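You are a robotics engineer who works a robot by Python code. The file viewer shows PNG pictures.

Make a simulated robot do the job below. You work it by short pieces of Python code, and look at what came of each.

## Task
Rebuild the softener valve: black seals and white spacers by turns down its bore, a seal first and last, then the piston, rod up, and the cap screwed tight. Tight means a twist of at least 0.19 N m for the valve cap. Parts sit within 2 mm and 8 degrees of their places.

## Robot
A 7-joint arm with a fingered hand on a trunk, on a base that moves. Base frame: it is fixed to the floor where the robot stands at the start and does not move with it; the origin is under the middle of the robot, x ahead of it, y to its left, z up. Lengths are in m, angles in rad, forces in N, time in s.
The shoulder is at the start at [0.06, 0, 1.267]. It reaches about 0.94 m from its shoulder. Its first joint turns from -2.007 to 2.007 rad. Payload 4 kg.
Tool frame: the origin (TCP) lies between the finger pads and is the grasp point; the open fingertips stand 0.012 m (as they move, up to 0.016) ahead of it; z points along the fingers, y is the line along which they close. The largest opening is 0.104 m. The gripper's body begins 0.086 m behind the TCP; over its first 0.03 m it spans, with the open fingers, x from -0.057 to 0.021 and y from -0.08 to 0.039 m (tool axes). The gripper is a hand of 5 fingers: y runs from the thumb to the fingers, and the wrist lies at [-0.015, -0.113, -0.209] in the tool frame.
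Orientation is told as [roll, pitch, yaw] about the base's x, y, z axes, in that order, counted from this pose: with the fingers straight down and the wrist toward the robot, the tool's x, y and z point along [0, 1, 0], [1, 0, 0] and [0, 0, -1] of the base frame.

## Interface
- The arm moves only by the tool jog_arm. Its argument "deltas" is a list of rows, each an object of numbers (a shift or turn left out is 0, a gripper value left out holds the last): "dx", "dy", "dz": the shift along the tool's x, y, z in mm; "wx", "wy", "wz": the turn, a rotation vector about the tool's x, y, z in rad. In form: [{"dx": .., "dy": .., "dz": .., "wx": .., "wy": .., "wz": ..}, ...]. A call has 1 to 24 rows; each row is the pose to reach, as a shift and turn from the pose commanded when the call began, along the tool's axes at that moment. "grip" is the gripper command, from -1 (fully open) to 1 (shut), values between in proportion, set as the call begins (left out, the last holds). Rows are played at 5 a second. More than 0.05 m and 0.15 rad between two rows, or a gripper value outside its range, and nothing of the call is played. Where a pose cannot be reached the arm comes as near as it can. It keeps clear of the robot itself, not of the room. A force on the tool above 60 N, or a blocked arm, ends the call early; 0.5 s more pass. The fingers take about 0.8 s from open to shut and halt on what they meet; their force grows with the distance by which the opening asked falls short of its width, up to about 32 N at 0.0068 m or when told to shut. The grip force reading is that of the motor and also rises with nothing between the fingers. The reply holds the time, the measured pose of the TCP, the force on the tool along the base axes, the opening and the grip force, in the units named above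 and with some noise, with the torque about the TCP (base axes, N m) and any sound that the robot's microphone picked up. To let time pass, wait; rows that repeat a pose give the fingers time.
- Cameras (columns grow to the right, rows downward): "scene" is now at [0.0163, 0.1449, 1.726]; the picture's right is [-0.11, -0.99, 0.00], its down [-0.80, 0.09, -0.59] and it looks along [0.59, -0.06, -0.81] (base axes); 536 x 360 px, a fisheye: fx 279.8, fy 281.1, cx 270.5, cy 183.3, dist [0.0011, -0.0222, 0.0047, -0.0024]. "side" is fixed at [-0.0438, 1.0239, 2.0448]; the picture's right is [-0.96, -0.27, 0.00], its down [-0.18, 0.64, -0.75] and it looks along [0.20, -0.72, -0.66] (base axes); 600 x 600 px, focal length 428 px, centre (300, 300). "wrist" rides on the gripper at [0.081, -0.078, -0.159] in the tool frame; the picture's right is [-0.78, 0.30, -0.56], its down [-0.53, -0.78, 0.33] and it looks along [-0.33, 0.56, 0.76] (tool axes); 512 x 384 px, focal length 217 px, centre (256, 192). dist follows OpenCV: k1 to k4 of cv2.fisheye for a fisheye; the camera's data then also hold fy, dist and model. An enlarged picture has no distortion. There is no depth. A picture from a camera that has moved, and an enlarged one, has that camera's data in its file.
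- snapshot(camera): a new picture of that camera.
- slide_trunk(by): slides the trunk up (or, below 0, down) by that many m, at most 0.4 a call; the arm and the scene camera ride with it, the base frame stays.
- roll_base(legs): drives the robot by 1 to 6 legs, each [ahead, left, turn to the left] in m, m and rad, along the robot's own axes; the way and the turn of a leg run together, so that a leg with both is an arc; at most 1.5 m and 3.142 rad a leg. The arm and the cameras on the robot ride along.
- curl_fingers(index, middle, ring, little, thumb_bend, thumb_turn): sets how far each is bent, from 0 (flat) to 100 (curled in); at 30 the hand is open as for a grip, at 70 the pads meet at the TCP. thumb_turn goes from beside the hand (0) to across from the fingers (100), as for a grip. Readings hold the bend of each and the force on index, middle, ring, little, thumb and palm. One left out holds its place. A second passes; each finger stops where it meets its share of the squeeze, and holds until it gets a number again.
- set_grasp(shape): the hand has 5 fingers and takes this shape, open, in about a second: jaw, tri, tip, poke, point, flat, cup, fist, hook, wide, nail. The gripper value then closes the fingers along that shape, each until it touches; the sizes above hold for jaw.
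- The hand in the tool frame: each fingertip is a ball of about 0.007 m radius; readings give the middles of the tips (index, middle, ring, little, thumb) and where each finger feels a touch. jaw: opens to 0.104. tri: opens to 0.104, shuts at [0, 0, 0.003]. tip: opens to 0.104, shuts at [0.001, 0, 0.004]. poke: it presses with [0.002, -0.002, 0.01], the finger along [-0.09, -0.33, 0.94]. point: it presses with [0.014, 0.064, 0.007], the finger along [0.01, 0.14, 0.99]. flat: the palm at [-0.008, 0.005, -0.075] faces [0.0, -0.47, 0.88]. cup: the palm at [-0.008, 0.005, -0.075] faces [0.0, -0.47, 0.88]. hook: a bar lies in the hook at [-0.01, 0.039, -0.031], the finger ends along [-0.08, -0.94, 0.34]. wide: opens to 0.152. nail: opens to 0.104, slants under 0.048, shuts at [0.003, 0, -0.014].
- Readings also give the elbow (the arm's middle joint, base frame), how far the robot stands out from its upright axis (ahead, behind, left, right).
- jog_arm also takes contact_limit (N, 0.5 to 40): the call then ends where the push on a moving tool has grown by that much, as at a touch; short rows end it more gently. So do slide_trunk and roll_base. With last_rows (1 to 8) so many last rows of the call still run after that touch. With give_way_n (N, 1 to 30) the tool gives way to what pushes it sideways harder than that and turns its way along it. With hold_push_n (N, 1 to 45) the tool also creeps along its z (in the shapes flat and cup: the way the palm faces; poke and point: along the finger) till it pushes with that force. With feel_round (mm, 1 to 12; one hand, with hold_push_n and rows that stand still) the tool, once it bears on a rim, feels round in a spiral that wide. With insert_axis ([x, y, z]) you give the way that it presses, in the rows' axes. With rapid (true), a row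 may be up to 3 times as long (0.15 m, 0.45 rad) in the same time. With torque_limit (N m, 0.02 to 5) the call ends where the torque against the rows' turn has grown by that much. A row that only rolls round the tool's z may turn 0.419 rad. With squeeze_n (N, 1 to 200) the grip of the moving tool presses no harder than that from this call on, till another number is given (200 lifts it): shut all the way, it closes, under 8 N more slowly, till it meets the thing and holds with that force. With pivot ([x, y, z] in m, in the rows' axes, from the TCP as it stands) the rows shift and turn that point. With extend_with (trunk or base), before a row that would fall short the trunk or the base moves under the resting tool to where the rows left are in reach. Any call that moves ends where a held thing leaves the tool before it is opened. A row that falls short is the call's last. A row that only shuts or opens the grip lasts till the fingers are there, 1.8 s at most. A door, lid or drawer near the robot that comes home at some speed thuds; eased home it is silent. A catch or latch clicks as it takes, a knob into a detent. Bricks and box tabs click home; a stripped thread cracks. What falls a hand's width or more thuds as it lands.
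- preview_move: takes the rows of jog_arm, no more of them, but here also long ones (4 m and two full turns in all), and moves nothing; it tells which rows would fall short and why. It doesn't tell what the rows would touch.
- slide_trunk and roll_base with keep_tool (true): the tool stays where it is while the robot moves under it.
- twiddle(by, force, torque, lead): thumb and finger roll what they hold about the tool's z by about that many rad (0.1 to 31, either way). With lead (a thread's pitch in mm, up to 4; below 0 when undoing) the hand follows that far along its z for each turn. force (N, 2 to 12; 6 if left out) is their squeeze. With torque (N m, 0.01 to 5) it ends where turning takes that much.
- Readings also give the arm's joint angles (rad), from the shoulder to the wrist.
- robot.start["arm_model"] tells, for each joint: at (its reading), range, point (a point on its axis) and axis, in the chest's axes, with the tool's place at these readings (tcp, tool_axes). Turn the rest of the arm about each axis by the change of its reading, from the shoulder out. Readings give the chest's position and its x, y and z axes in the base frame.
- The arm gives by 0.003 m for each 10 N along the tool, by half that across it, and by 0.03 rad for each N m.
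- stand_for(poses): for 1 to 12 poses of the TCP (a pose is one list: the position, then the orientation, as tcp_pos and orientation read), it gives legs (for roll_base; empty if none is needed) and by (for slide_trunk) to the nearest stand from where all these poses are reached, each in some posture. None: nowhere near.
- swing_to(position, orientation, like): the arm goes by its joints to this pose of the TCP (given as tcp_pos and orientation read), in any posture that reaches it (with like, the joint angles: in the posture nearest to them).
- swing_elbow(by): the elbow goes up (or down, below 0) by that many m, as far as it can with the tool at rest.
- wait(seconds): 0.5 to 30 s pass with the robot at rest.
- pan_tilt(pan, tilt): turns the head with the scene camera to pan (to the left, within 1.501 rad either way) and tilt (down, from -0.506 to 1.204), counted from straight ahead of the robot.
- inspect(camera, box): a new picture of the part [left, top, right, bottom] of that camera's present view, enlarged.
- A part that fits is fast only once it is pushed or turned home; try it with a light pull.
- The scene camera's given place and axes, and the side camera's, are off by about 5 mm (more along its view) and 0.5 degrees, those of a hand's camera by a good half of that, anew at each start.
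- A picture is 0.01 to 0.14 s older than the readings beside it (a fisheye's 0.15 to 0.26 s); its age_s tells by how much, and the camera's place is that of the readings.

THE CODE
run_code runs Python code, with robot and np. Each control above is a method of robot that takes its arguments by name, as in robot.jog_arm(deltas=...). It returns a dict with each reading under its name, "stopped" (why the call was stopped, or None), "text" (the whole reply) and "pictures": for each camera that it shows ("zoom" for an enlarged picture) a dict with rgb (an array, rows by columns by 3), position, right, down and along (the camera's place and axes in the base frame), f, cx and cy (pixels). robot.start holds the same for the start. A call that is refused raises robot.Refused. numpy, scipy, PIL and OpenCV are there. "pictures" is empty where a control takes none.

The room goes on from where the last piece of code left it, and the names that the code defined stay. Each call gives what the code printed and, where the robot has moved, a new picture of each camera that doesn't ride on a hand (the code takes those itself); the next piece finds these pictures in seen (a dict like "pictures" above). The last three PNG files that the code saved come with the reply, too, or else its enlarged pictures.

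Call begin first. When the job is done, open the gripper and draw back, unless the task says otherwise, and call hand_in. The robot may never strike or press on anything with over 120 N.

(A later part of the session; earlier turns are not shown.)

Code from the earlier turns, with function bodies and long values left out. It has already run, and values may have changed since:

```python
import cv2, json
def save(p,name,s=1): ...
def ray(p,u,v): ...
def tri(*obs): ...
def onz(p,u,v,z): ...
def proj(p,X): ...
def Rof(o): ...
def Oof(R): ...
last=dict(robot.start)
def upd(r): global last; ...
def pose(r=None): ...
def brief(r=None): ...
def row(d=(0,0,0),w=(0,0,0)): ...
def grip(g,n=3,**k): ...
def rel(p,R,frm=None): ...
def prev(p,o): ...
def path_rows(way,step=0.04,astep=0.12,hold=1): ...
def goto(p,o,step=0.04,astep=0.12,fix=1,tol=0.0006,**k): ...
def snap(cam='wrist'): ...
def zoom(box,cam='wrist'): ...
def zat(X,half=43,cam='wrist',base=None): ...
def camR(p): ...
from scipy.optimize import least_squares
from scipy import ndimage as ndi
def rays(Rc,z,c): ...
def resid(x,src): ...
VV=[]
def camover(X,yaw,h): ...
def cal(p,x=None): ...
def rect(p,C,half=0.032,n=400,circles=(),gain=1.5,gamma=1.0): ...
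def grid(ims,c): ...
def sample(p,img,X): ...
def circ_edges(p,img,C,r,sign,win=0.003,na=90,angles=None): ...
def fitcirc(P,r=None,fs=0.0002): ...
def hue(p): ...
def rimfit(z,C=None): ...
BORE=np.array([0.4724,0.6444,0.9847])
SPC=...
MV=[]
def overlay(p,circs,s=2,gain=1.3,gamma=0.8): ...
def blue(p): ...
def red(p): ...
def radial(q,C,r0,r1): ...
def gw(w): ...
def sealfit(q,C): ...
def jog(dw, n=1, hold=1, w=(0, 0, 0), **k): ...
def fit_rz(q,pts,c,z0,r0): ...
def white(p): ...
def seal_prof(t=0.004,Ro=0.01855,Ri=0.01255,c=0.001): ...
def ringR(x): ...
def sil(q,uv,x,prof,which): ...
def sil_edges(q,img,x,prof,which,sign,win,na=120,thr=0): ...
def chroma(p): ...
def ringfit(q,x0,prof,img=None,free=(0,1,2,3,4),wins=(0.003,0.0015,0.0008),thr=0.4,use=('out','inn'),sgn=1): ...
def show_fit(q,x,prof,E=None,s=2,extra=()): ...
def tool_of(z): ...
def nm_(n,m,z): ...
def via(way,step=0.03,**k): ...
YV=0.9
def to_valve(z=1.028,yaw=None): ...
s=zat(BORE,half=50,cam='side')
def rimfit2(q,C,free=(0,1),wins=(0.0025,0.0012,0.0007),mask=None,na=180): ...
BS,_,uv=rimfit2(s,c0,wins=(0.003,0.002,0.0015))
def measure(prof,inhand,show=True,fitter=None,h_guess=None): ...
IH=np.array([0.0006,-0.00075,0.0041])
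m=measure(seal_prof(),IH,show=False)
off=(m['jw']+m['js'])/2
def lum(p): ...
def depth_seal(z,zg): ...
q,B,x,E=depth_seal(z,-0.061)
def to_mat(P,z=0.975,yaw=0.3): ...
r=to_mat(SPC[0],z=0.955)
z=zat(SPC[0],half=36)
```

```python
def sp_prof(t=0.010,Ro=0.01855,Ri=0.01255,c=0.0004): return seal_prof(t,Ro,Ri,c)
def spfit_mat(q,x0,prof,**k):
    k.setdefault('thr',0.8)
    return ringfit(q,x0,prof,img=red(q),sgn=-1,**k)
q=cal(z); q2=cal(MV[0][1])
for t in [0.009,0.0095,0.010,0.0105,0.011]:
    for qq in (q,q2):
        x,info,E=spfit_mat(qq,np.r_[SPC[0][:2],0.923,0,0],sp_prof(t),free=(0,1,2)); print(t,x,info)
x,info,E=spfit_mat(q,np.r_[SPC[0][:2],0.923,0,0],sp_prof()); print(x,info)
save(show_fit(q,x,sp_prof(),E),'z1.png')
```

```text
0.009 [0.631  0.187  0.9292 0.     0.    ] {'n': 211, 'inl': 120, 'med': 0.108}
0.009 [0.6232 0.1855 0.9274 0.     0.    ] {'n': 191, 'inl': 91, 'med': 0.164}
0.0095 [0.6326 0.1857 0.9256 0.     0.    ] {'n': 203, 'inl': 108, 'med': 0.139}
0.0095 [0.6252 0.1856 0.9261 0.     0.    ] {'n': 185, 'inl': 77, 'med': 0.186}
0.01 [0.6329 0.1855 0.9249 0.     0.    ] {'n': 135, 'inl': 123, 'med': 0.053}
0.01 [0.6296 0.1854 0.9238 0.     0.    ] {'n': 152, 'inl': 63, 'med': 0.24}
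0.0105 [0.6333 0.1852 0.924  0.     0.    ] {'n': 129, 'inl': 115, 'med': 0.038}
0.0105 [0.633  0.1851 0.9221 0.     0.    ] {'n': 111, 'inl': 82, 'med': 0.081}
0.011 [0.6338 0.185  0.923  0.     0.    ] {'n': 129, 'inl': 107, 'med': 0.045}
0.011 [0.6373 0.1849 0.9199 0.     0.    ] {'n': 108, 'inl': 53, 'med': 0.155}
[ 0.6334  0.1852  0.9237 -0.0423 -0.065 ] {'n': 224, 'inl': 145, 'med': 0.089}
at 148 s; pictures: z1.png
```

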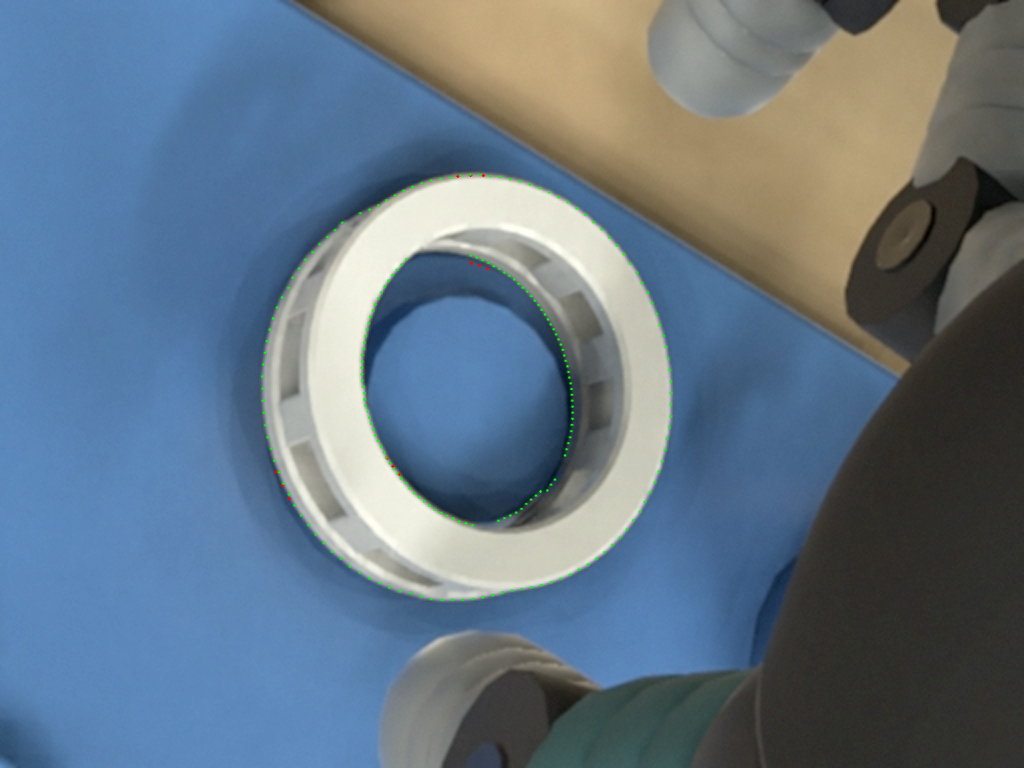

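```python
Es=[]
for qq in (q,q2):
    x,info,E=spfit_mat(qq,np.r_[0.633,0.1852,0.923,0,0],sp_prof(0.010,0.01855,0.013),free=(0,1),wins=(0.002,0.0015)); Es.append((qq,E,x))
def f(y):
    pr=sp_prof(*y[:3]); out=[]
    for j,(qq,E,x) in enumerate(Es):
        xx=np.r_[y[3+2*j:5+2*j],0.918+y[0]/2,0,0]
        out+= [sil(qq,E[w],xx,pr,w) for w in E]
    return np.concatenate(out)*1000
s_=least_squares(f,np.r_[0.010,0.01855,0.013,Es[0][2][:2],Es[1][2][:2]],loss='cauchy',f_scale=0.1,x_scale=0.001)
print(s_.x*1000,np.median(np.abs(s_.fun)))
```

```text
[ 10.185   18.6787  13.491  633.8204 184.9957 631.2641 185.2426] 0.0739324349137288
at 148 s; pictures: none, as the robot has not moved
```

```python
SP=sp_prof(0.010,0.01855,0.01345); SL=seal_prof()
def look_ring(kind,C):
    z=zat(C,half=38); q=cal(z); p,R=tool_of(z)
    if kind=='seal': x,info,E=ringfit(q,np.r_[C,0,0],SL,free=(0,1),wins=(0.004,0.002,0.001)); x3,i3,_=ringfit(q,x,SL,free=(0,1,2),wins=(0.001,0.0007))
    else: x,info,E=spfit_mat(q,np.r_[C,0,0],SP,free=(0,1),wins=(0.004,0.002,0.001)); x3,i3,_=spfit_mat(q,x,SP,free=(0,1,2),wins=(0.001,0.0007))
    # tool position: mean of the picture's and the arm's reading
    rel1=x[:3]-p; rel3=x3[:3]-p
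    dz=(pose()[0][2]-p[2])/2   # the tool is that much higher than the picture says
    d=x[:3]-q['position']; rel1=rel1-d/d[2]*dz
    relm=(2*rel1+rel3)/3
    print(' ring',x[:3].round(4),info,'rel',(rel1*1000).round(2),'by size',(rel3*1000).round(2))
    return relm,info,(q,x,E)
def pick(kind,C,depth,sq=4):
    # depth: how far the ring's middle shall lie beyond the TCP
    prof=SL if kind=='seal' else SP
    relm,info,_=look_ring(kind,C)
    if info['inl']<60 or np.linalg.norm(relm[:2])>0.008: print('unsure'); save(show_fit(_[0],_[1],prof,_[2]),'z1.png'); return None
    want=pose()[1]@np.array([0.0003,-0.0005,depth])
    d=relm-want
    jog([d[0],d[1],0],hold=0)
    r=jog([0,0,d[2]],n=4,hold=3,contact_limit=3)
    if r['stopped']: brief(); return None
    for it in range(2):
        relm,info,_=look_ring(kind,C); d=relm-want
        if np.linalg.norm(d)<0.0007 or np.linalg.norm(d)>0.004: break
        r=jog(d,hold=3)
    brief()
    if np.linalg.norm(d)>0.004: print('unsure'); save(show_fit(_[0],_[1],prof,_[2]),'z1.png'); return None
    r=grip(1,n=8,squeeze_n=sq); brief(); print(r['fingertips'][0],r['fingertips'][4],r.get('touch'))
    r=jog([0,0,0.012],n=4,hold=2); brief()
    z=zat(pose()[0],half=38); q=cal(z); p,R=tool_of(z)
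    x,info,E=(ringfit if kind=='seal' else spfit_mat)(q,np.r_[p+R@[0.0005,-0.0007,depth],0,0],prof)
    ih=R.T@(x[:3]-p); n=R.T@ringR(x)[:,2]
    print('in hand',(ih*1000).round(2),'normal in tool',n.round(3),info)
    save(show_fit(q,x,prof,E),'z1.png')
    return ih,n
res=pick('spacer',np.array([0.633,0.185,0.923]),0.0068)
```

```text
ring [0.6339 0.185  0.923 ] {'n': 226, 'inl': 130, 'med': 0.115} rel [  2.03  -0.81 -29.22] by size [  1.32  -0.43 -27.76]
 ring [0.632  0.1845 0.923 ] {'n': 228, 'inl': 143, 'med': 0.097} rel [-0.78  0.57 -8.53] by size [-1.63  1.   -6.96]
 ring [0.6319 0.1846 0.923 ] {'n': 228, 'inl': 147, 'med': 0.094} rel [-0.7   0.47 -8.4 ] by size [-1.52  0.9  -6.88]
t 152.3 p [0.6325 0.1858 0.9295] o [0.006 0.003 0.302] F [0.0, -0.5, 0.7] M [-0.04, 0.01, -0.01] w 0.0491 g 0.1 ff [0.0, 0.0, 0.1, 0.0, 0.1, 0.0]  
t 154.9 p [0.6324 0.1859 0.9291] o [0.006 0.001 0.302] F [-0.3, 0.6, 1.3] M [0.01, -0.01, 0.01] w 0.0299 g 4.2 ff [4.0, 0.0, 0.1, 0.0, 3.9, 0.0]  
[-0.0001, 0.0223, 0.0054] [-0.0002, -0.0245, 0.0032] [[-0.0003, 0.0172, 0.005], None, None, None, [0.0004, -0.0189, 0.0035]]
t 156.2 p [0.6319 0.1853 0.9411] o [0.006 0.001 0.302] F [-0.3, -0.1, 0.2] M [-0.01, 0.03, 0.0] w 0.0296 g 4.0 ff [3.9, 0.1, 0.0, 0.1, 4.0, 0.1]  
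in hand [ 0.64 -2.27  5.68] normal in tool [-0.005  0.013 -1.   ] {'n': 220, 'inl': 179, 'med': 0.053}
at 156 s; pictures: scene, side, z1.png
```

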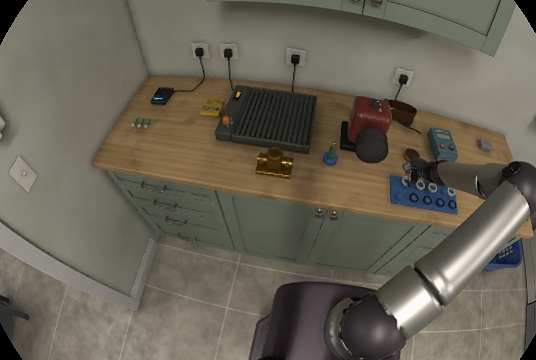

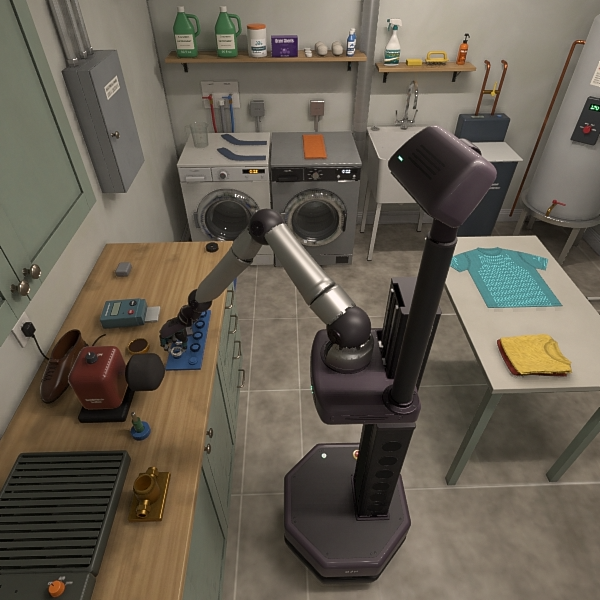

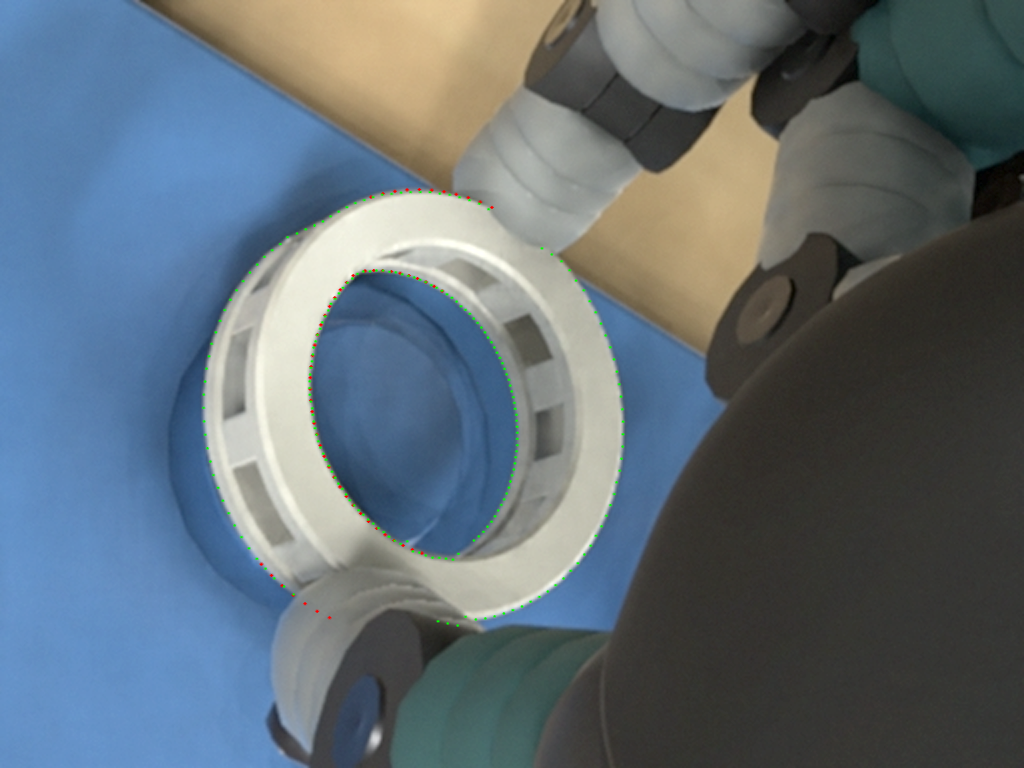

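```python
def bluech(p): return ndi.gaussian_filter(p['rgb'][...,2].astype(float),0.7)
def spfit_v(q,x0,prof,**k):
    k['thr']=0.5
    return ringfit(q,x0,prof,img=bluech(q),sgn=-1,**k)
IH=np.array([0.0,-0.00165,0.007])
def over_bore(IH,h):
    off=Rof([0,0,YV])@IH
    p,R=pose()
    r=via([([p[0],p[1],1.0],R)],step=0.02)
    if r['stopped']: return r
    T=BORE-off+[0,0,h]
    r=via([(nm_(0.53,0.05,1.04),[0,0,0.3]),(nm_(0.53,0.33,1.04),[0,0,0.66]),([T[0],T[1],1.04],[0,0,YV])])
    if r['stopped']: return r
    r=goto([T[0],T[1],T[2]+0.012],[0,0,YV],step=0.015,fix=0)
    return goto(T,[0,0,YV],step=0.004,fix=0,contact_limit=3)
r=over_bore(IH,0.012); upd(robot.wait(seconds=0.5)); brief()
m=measure(SP,IH,fitter=spfit_v)
```

```text
t 166.2 p [0.4707 0.6462 1.0036] o [0.001 0.002 0.9  ] F [-0.1, -0.2, 0.6] M [0.03, 0.03, -0.01] w 0.0308 g 4.2 ff [4.0, 0.0, 0.1, 0.1, 4.2, 0.0]  
inhand [ 0.47 -2.34  5.22] tilt [-0.005 -0.001] 183 | rim [0.4732 0.6447 0.9847] 31 z by size 0.986
  wrist rel [-1.95 -0.02 11.53] side rel [-2.15  0.03 11.53] 122 joint dh 0.04 [-1.97 -0.02] [-2.17  0.04]
at 166 s; pictures: scene, side, m.png
```

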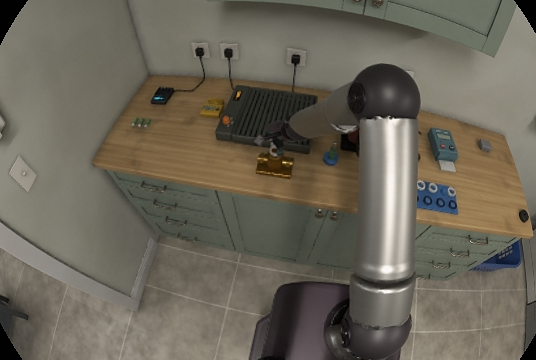

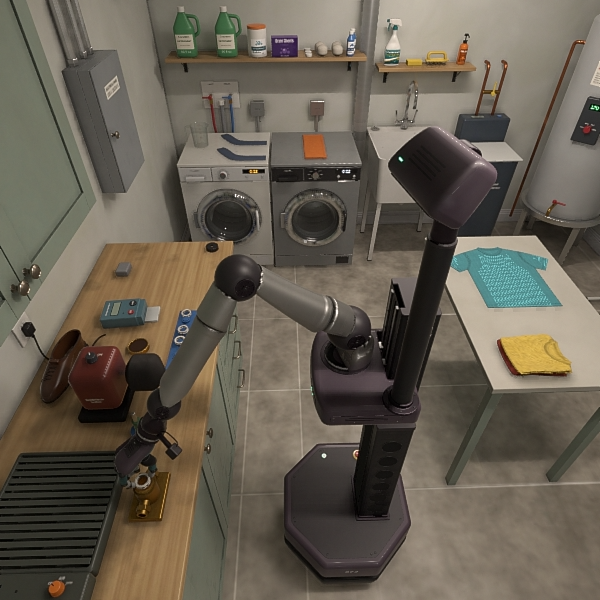

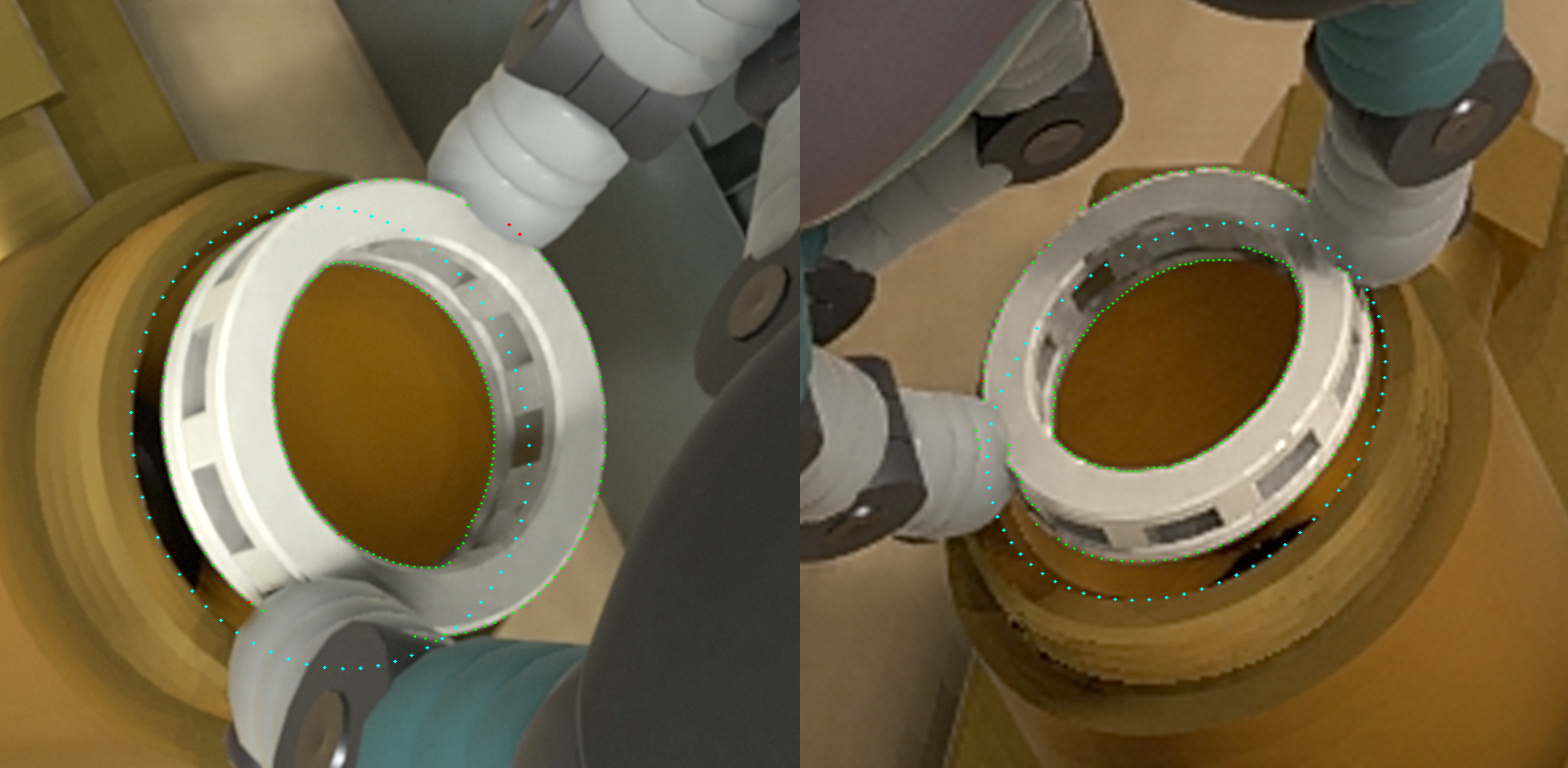

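```python
def rimfit2(q,C,free=(0,1),wins=(0.0022,0.0011,0.0006),na=180):
    C=np.array(C,float); free=list(free)
    a=ndi.gaussian_filter(q['rgb'].astype(float),(0.8,0.8,0))
    brass=((a[...,2]<0.55*a[...,1])&(a[...,0]>25)).astype(float)
    hh=hue(q); Gc=a[...,1]; Rc=a[...,0]
    o=q['position']
    for win in wins:
        D=[];RR=[];UV=[]
        for r,img,sg,ro,thr in [(0.02017,Gc,1,0.0008,0.15),(0.02285,hh,-1,-0.0008,0.0004)]:
            P,g=circ_edges(q,img,C,r,sg,win=win,na=na)
            e=P-C; e/=np.linalg.norm(e,axis=1)[:,None]
            ok=(sample(q,brass,P+e*ro)>0.9)&(sample(q,brass,P+e*ro*2)>0.9)&(g>thr)
            if r>0.022: ok&=sample(q,brass,P-e*ro*0.6)>0.9
            uv=proj(q,P[ok]); UV.append(uv); D.append(rays(camR(q),q,uv)); RR.append(np.full(len(uv),r))
        d=np.vstack(D); RR=np.concatenate(RR)
        def f(y):
            c=C.copy(); c[free]=y
            return (np.linalg.norm(o[:2]+d[:,:2]*((c[2]-o[2])/d[:,2])[:,None]-c[:2],axis=1)-RR)*1000
        s=least_squares(f,C[free],loss='cauchy',f_scale=max(0.08,win*100),x_scale=0.001); C[free]=s.x
    inl=np.abs(s.fun)<0.15
    return C,dict(n=len(s.fun),inl=int(inl.sum()),med=round(float(np.median(np.abs(s.fun))),3),b=[round(float(np.median(s.fun[RR==r])),3) if (RR==r).any() else None for r in (0.02017,0.02285)]),np.vstack(UV)
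for zz in VV: print(rimfit2(cal(zz),BORE,free=(0,1,2))[:2])
print(rimfit2(m['q'],BORE)[:2]); print(rimfit2(s,BS,wins=(0.0015,0.001))[:2],BS)
r=jog([0.0021,0,-0.0045],n=2,hold=4,contact_limit=3); brief()
m=measure(SP,IH,fitter=spfit_v)
```

```text
(array([0.4736, 0.6443, 0.9846]), {'n': 259, 'inl': 148, 'med': 0.123, 'b': [-0.023, 0.072]})
(array([0.4717, 0.6447, 0.9849]), {'n': 306, 'inl': 208, 'med': 0.05, 'b': [-0.005, 0.103]})
(array([0.4722, 0.6445, 0.9843]), {'n': 346, 'inl': 316, 'med': 0.052, 'b': [-0.02, 0.051]})
(array([0.4721, 0.6446, 0.9839]), {'n': 259, 'inl': 218, 'med': 0.031, 'b': [-0.01, 0.012]})
(array([0.4725, 0.6436, 0.9849]), {'n': 183, 'inl': 143, 'med': 0.074, 'b': [0.052, -0.056]})
(array([0.4725, 0.6445, 0.9845]), {'n': 210, 'inl': 135, 'med': 0.092, 'b': [0.008, -0.192]})
(array([0.4733, 0.6448, 0.9847]), {'n': 99, 'inl': 74, 'med': 0.081, 'b': [0.011, -0.062]})
(array([0.4712, 0.6451, 0.9847]), {'n': 252, 'inl': 123, 'med': 0.164, 'b': [-0.02, -0.175]}) [0.4712 0.6451 0.9847]
t 167.5 p [0.4724 0.6458 0.9981] o [0.001 0.002 0.9  ] F [0.2, -0.2, 0.1] M [-0.03, -0.02, 0.03] w 0.0308 g 3.8 ff [4.1, 0.0, 0.0, 0.0, 4.1, 0.0]  
inhand [ 0.48 -2.36  5.18] tilt [-0.004  0.   ] 181 | rim [0.4716 0.6434 0.9847] 55 z by size 0.9854
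  wrist rel [1.22 0.73 6.58] side rel [-1.01  0.26  6.58] 123 joint dh 2.55 [-0.34  0.6 ] [-2.25  1.18]
at 168 s; pictures: scene, side, m.png
```

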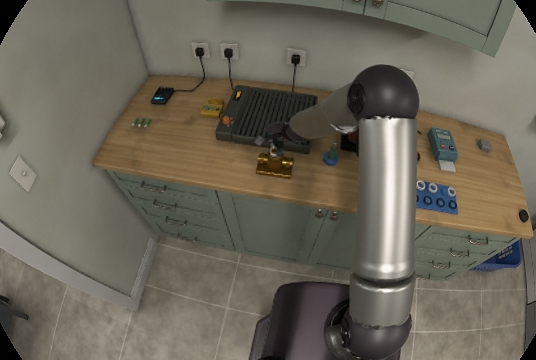

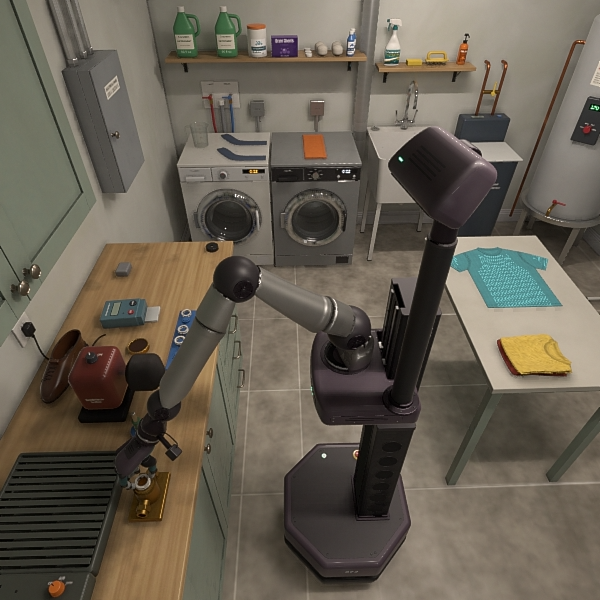

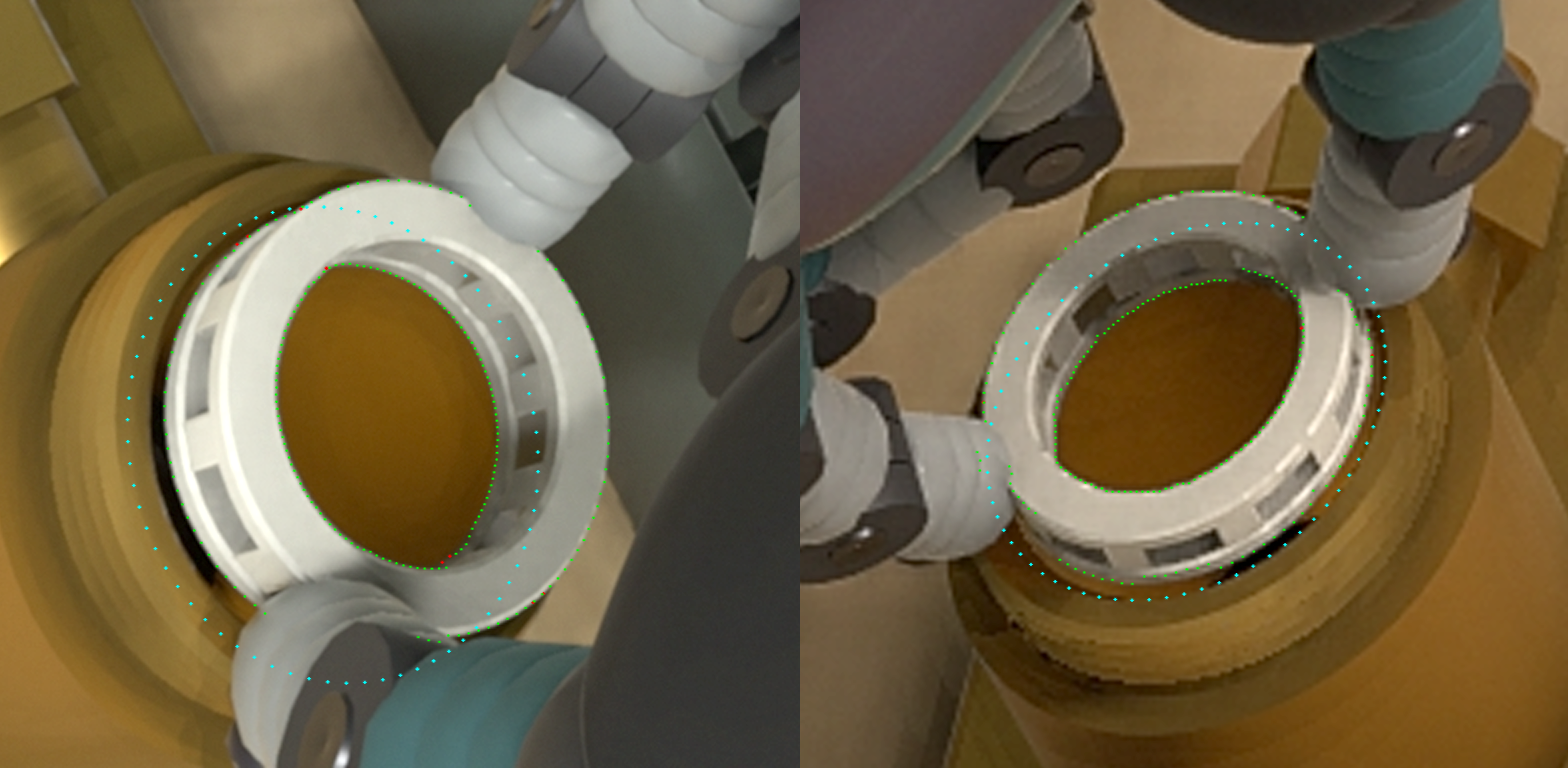

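```python
_rimfit2=rimfit2
def rimfit2(q,C,free=(0,1),wins=None,na=180):
    if wins is not None: return _rimfit2(q,C,free,wins,na)
    a=ndi.gaussian_filter(q['rgb'].astype(float),(0.8,0.8,0))
    brass=((a[...,2]<0.55*a[...,1])&(a[...,0]>25)).astype(float)
    hh=hue(q); lg=np.log(a[...,1]+8)
    ang=np.linspace(0,2*np.pi,120,endpoint=False); e=np.stack([np.cos(ang),np.sin(ang),0*ang],-1)
    g=np.arange(-0.004,0.00401,0.0002); G=np.stack(np.meshgrid(g,g,[0],indexing='ij'),-1).reshape(-1,1,3)+np.array(C)
    S=lambda im,r: sample(q,im,G+e*r)
    ok=(S(brass,0.0207)>0.9)&(S(brass,0.0222)>0.9)
    sc=ok*(np.clip(S(lg,0.0206)-S(lg,0.0198),-0.2,0.2)/0.2+ (S(brass,0.0233)>0.9)*np.clip(S(hh,0.0224)-S(hh,0.0233),-0.04,0.04)/0.04-np.clip(np.abs(S(lg,0.0207)-S(lg,0.0222)),0,0.2)/0.2)
    c=G[sc.sum(1).argmax(),0]
    return _rimfit2(q,c,free,(0.0007,0.0005),na)
print(rimfit2(m['q'],BORE)[:2])
for zz in VV: print(rimfit2(cal(zz),BORE,free=(0,1,2))[:2])
m=measure(SP,IH,fitter=spfit_v)
```

```text
(array([0.4743, 0.6449, 0.9847]), {'n': 101, 'inl': 43, 'med': 0.176, 'b': [0.063, -0.067]})
(array([0.4735, 0.6444, 0.9849]), {'n': 256, 'inl': 161, 'med': 0.114, 'b': [-0.04, 0.058]})
(array([0.4717, 0.6447, 0.9849]), {'n': 302, 'inl': 232, 'med': 0.056, 'b': [-0.005, 0.09]})
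(array([0.4722, 0.6445, 0.9843]), {'n': 345, 'inl': 316, 'med': 0.051, 'b': [-0.021, 0.051]})
(array([0.4721, 0.6446, 0.984 ]), {'n': 256, 'inl': 214, 'med': 0.039, 'b': [0.002, 0.007]})
(array([0.4725, 0.6436, 0.9849]), {'n': 183, 'inl': 144, 'med': 0.06, 'b': [0.053, -0.054]})
(array([0.4725, 0.6445, 0.9845]), {'n': 209, 'inl': 140, 'med': 0.066, 'b': [0.015, -0.159]})
inhand [ 0.48 -2.36  5.18] tilt [-0.004  0.   ] 179 | rim [0.4738 0.6441 0.9847] 88 z by size 0.987
  wrist rel [-0.98  0.07  6.58] side rel [-1.01  0.27  6.58] 123 joint dh -0.41 [-0.73  0.09] [-0.81  0.12]
at 168 s; pictures: m.png
```

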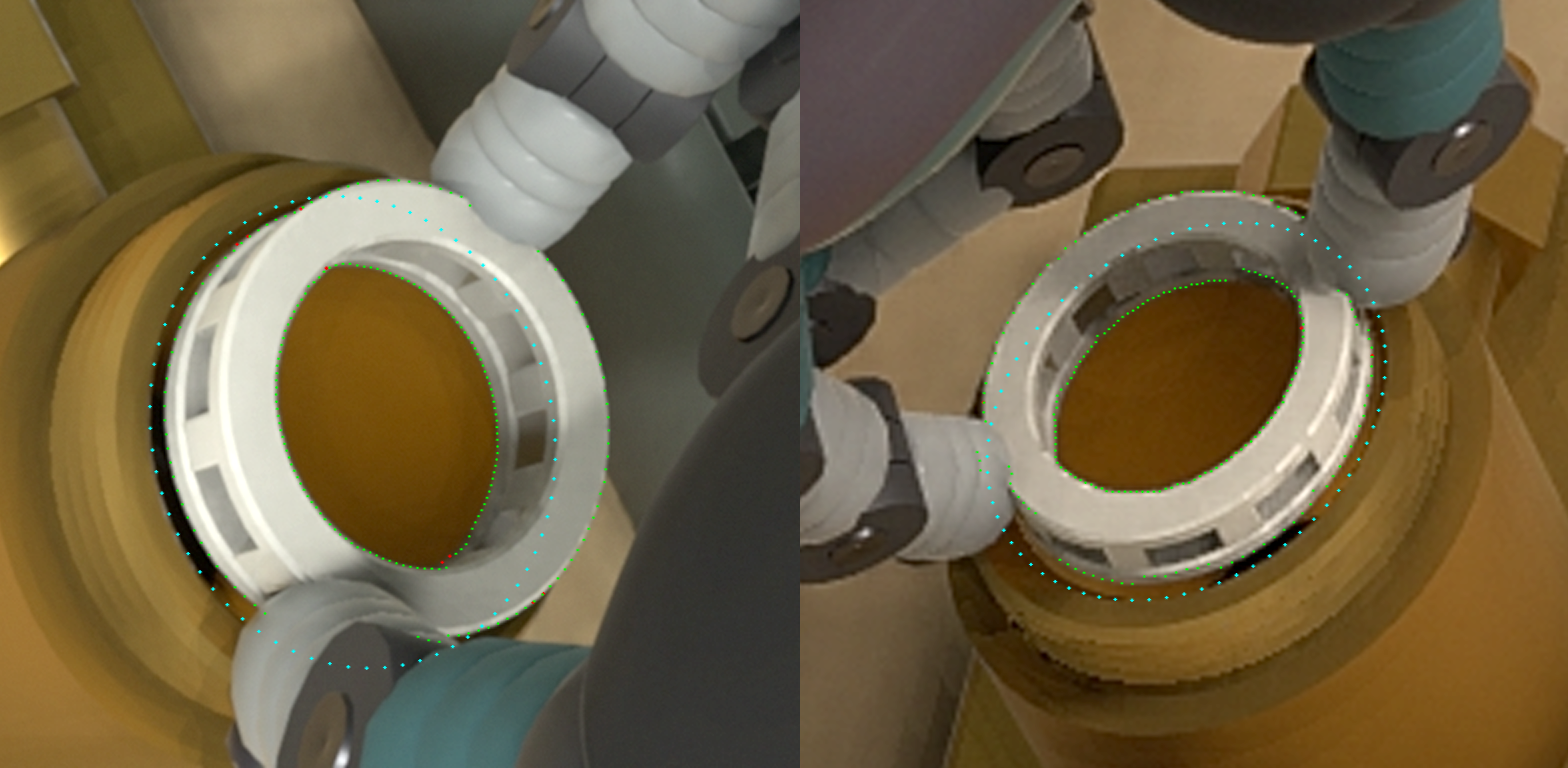

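```python
r=jog([0.0008,-0.0001,-0.0022],n=2,hold=4,contact_limit=3); brief(); print(r.get('mean force'))
m=measure(SP,IH,fitter=spfit_v)
```

```text
t 168.9 p [0.4742 0.646  0.9969] o [0.001 0.002 0.9  ] F [0.5, -0.8, 0.1] M [-0.03, -0.03, -0.05] w 0.0308 g 3.9 ff [4.2, 0.0, 0.0, 0.1, 4.1, 0.1]  
[-0.13, -0.03, 0.14]
inhand [ 0.49 -2.36  5.19] tilt [-0.005 -0.001] 175 | rim [0.4729 0.6454 0.9847] 79 z by size 0.9878
  wrist rel [-0.02  0.57  5.36] side rel [-0.16  1.01  5.36] 109 joint dh -0.86 [0.51 0.62] [0.26 0.7 ]
at 169 s; pictures: scene, side, m.png
```

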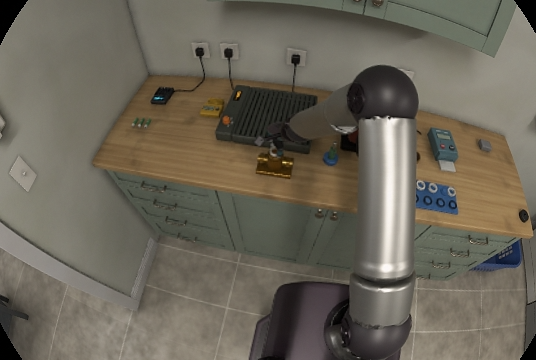

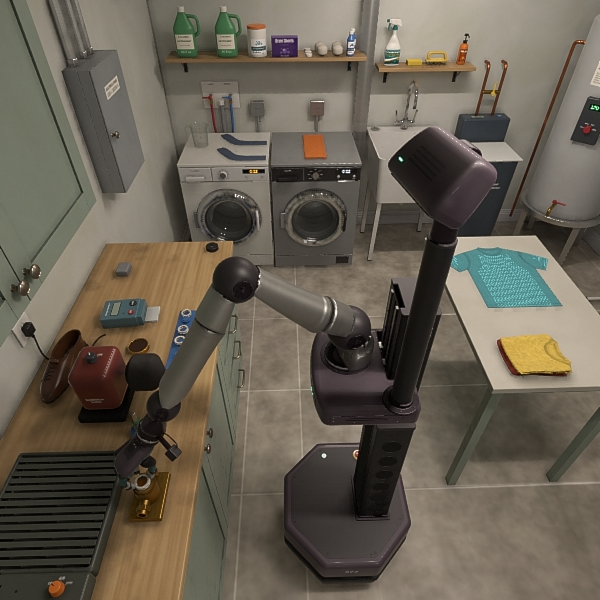

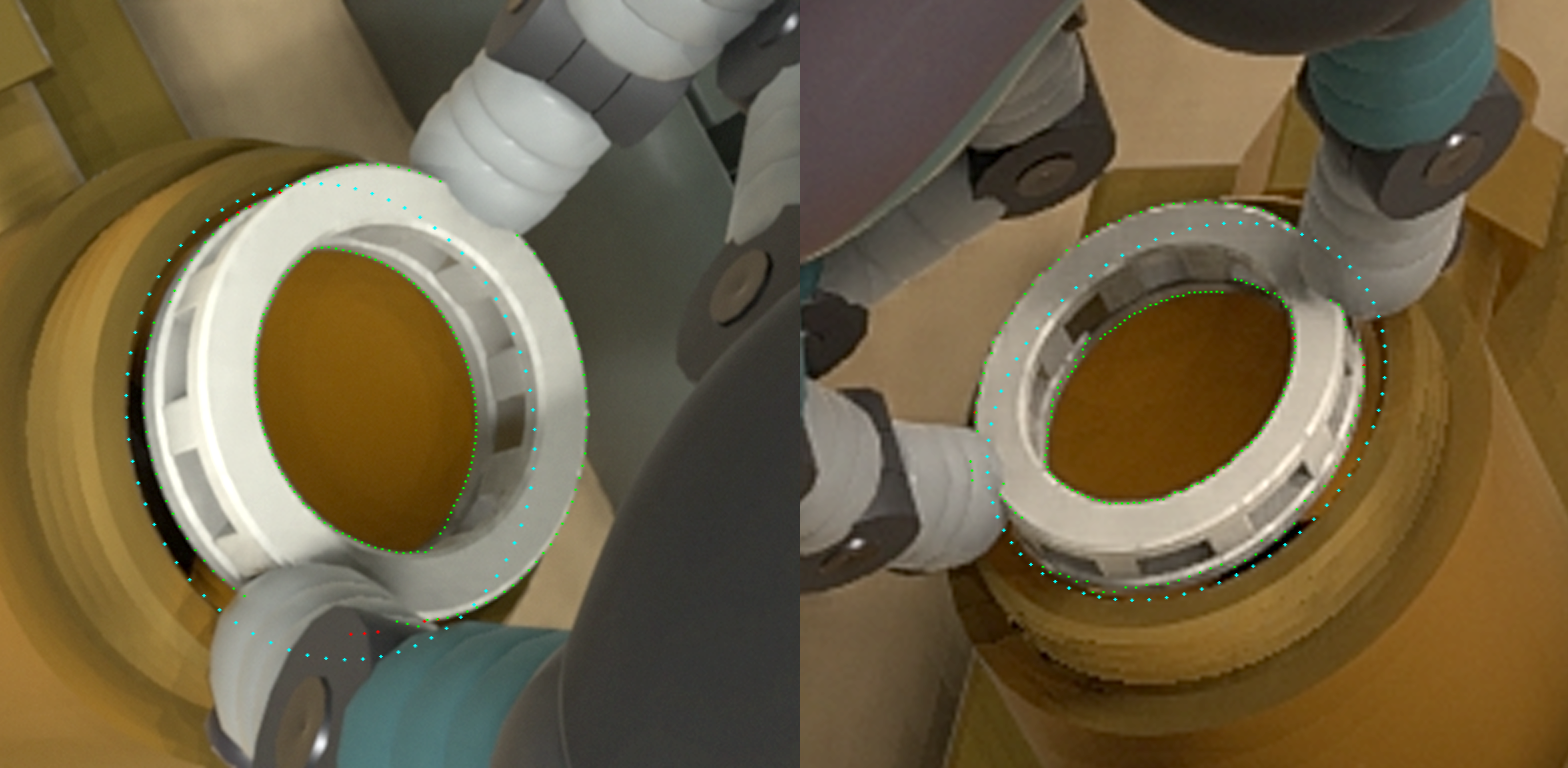

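```python
def trim(prof,IH,fitter,hT,tol=0.0004,n=5,m=None):
    for i in range(n):
        m=m or measure(prof,IH,fitter=fitter)
        dh=np.clip(m['dh'],-0.0015,0.0015)*0.6
        agree=np.linalg.norm(m['jw']-m['js'])
        off=0.6*(m['jw']+m['js'])/2+0.4*(m['relw'][:2]+m['rels'][:2])/2; h=m['relw'][2]+dh
        print('  -> off',(off*1000).round(2),'h',round(h*1000,2),'F',last.get('mean force'),last['finger forces'])
        if agree>0.0008 or abs(m['dh'])>0.002: print('fits disagree'); return False
        if np.linalg.norm(off)<tol and abs(h-hT)<0.0009: return True
        r=jog([-0.8*off[0],-0.8*off[1],0.8*(hT-h)],hold=4,contact_limit=3); m=None
        if r['stopped']: brief(); return False
    return False
def release_and_look():
    r=grip(gw(0.046),n=5); brief(); print([l for l in r['text'].split('\n') if 'sound' in l or 'heard' in l])
    r=jog([0,0,0.04],n=3)
    goto(camover(BORE,0.6,1.05),[0,0,0.6],fix=0); upd(robot.wait(seconds=0.5))
    z=zat(BORE,half=44); save(overlay(z,[],gain=1.2),'z1.png'); return z
ok=trim(SP,IH,spfit_v,0.0038,m=m)
if ok: z=release_and_look()
```

```text
-> off [0.2  0.71] h 4.84 F [-0.13, -0.03, 0.14] [4.2, 0.0, 0.0, 0.1, 4.1, 0.1]
inhand [ 0.48 -2.34  5.2 ] tilt [-0.005  0.001] 166 | rim [0.4733 0.6464 0.9847] 72 z by size 0.9865
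  wrist rel [-0.62  0.01  4.27] side rel [-0.72  0.42  4.27] 96 joint dh -0.79 [-0.12  0.06] [-0.33  0.13]
  -> off [-0.41  0.14] h 3.79 F [-0.12, 0.11, -0.29] [4.2, 0.0, 0.1, 0.0, 4.2, 0.1]
inhand [ 0.13 -2.37  5.2 ] tilt [-0.008 -0.002] 170 | rim [0.4734 0.6464 0.9847] 81 z by size 0.9872
  wrist rel [-0.12 -0.24  4.27] side rel [-0.39  0.31  4.27] 101 joint dh -0.96 [ 0.49 -0.18] [ 0.08 -0.04]
  -> off [ 0.07 -0.05] h 3.69 F [0.01, -0.11, 0.05] [4.1, 0.0, 0.0, 0.0, 4.1, 0.1]
t 173.1 p [0.4735 0.645  0.997 ] o [0.001 0.002 0.9  ] F [-0.2, -1.0, 0.3] M [0.02, -0.02, 0.02] w 0.0461 g 0.1 ff [0.1, 0.0, 0.1, 0.0, 0.0, 0.1]  
[]
at 176 s; pictures: scene, side, m.png, z1.png
```

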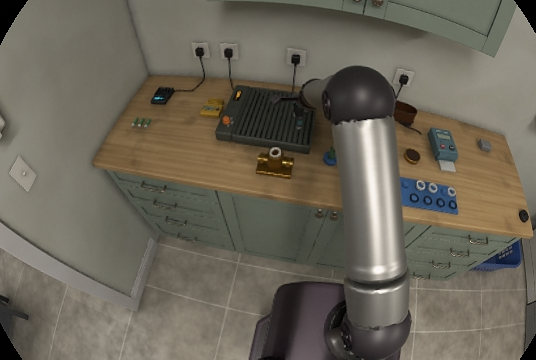

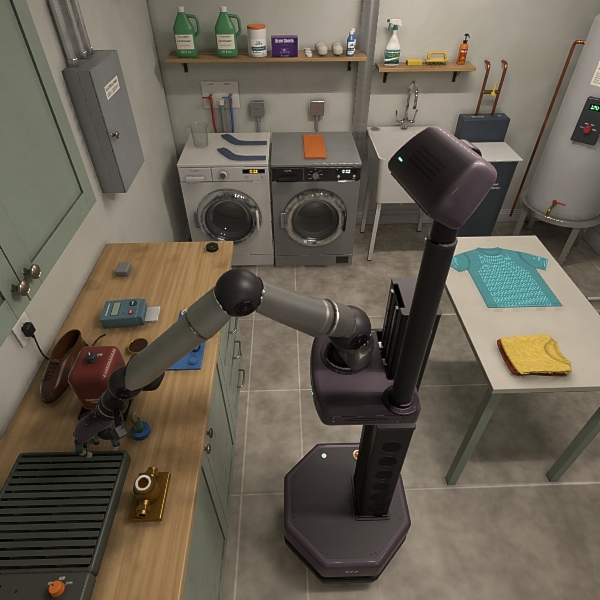

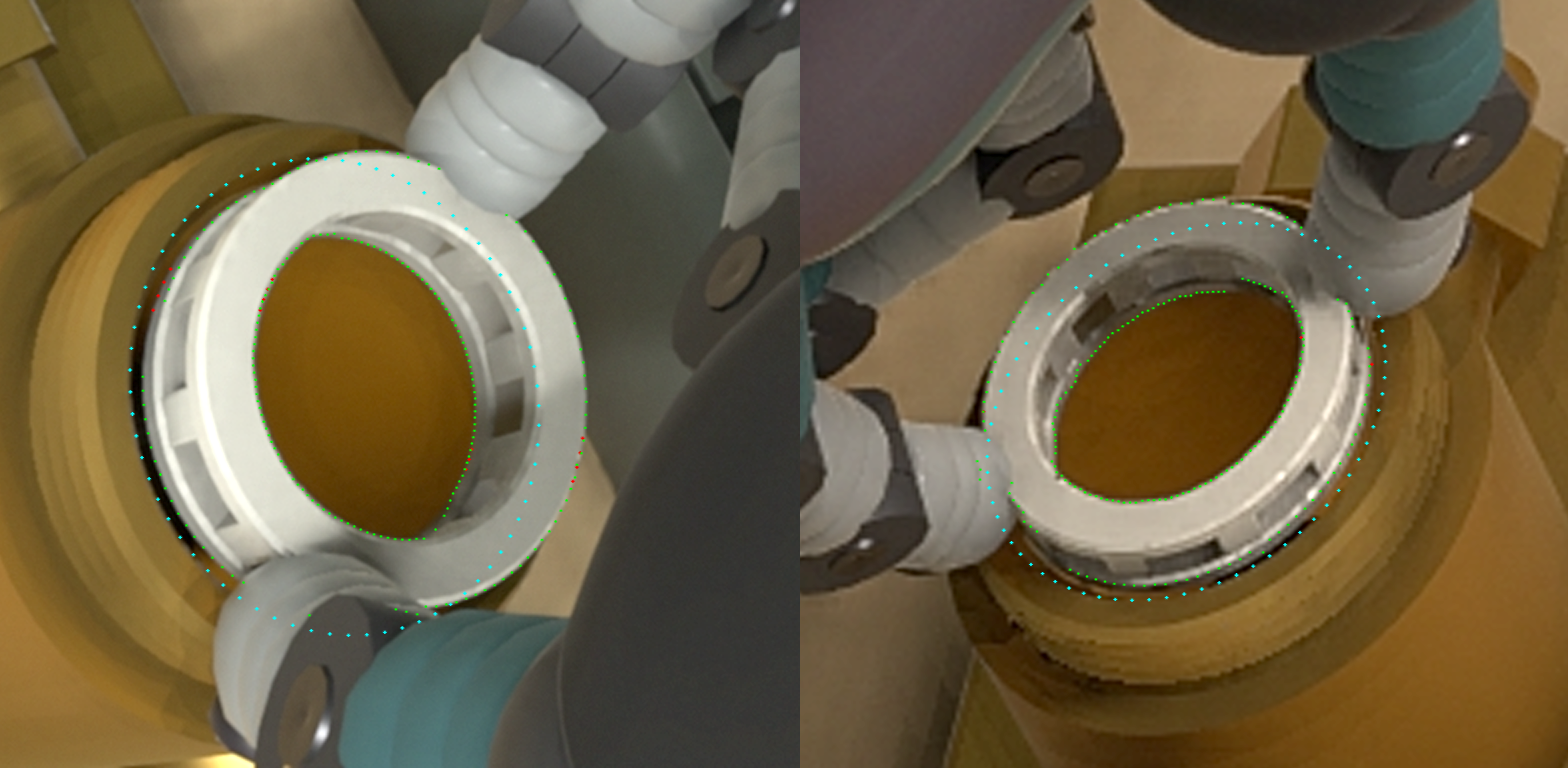

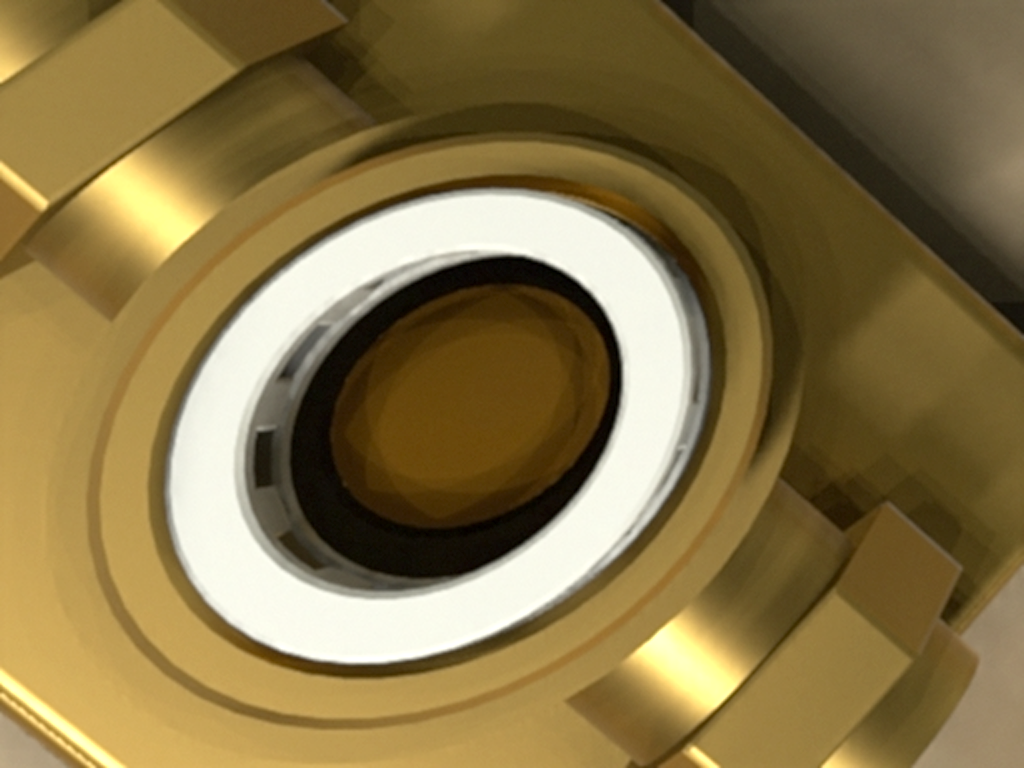

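```python
q=cal(z); B,ib,_=rimfit2(q,BORE,free=(0,1,2)); print(B,ib)
best=None
for tx in (-0.2,0,0.2):
    for ty in (-0.2,0,0.2):
        x,info,E=spfit_v(q,np.r_[B+[0,0,0.001],tx,ty],SP,wins=(0.003,0.002,0.001,0.0007))
        print(tx,ty,((x[:3]-B)*1000).round(2),x[3:].round(3),info)
        if best is None or info['inl']>best[1]['inl']: best=(x,info,E)
x,info,E=best
save(show_fit(q,x,SP,E),'z0.png')
s=zat(BORE,half=50,cam='side'); sc=robot.inspect(camera='scene',box=[245,130,305,180])['pictures']['zoom']
save(np.hstack([cv2.resize(overlay(s,[],s=1)[190:410,190:410],(660,660),interpolation=cv2.INTER_CUBIC),cv2.resize(overlay(sc,[],s=1),(660,660),interpolation=cv2.INTER_CUBIC)]),'z1.png')
print(sc['rgb'].shape)
```

```text
[0.4721 0.6435 0.9855] {'n': 355, 'inl': 284, 'med': 0.096, 'b': [-0.108, 0.074]}
-0.2 -0.2 [-0.14  0.02 -3.19] [-0.128 -0.219] {'n': 230, 'inl': 190, 'med': 0.04}
-0.2 0 [-0.48  0.2  -0.04] [0.046 0.103] {'n': 212, 'inl': 98, 'med': 0.161}
-0.2 0.2 [-0.48  0.2   0.03] [0.045 0.101] {'n': 211, 'inl': 98, 'med': 0.16}
0 -0.2 [-0.15  0.02 -3.18] [-0.128 -0.219] {'n': 230, 'inl': 189, 'med': 0.041}
0 0 [-0.48  0.21  0.07] [0.047 0.103] {'n': 212, 'inl': 103, 'med': 0.156}
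0 0.2 [-0.47  0.2  -0.07] [0.048 0.101] {'n': 210, 'inl': 100, 'med': 0.163}
0.2 -0.2 [-0.48  0.21  0.  ] [0.046 0.103] {'n': 210, 'inl': 100, 'med': 0.159}
0.2 0 [-0.46  0.21 -0.01] [0.049 0.1  ] {'n': 209, 'inl': 97, 'med': 0.168}
0.2 0.2 [-0.48  0.21  0.05] [0.045 0.103] {'n': 211, 'inl': 98, 'med': 0.161}
(536, 536, 3)
at 176 s; pictures: z0.png, z1.png
```

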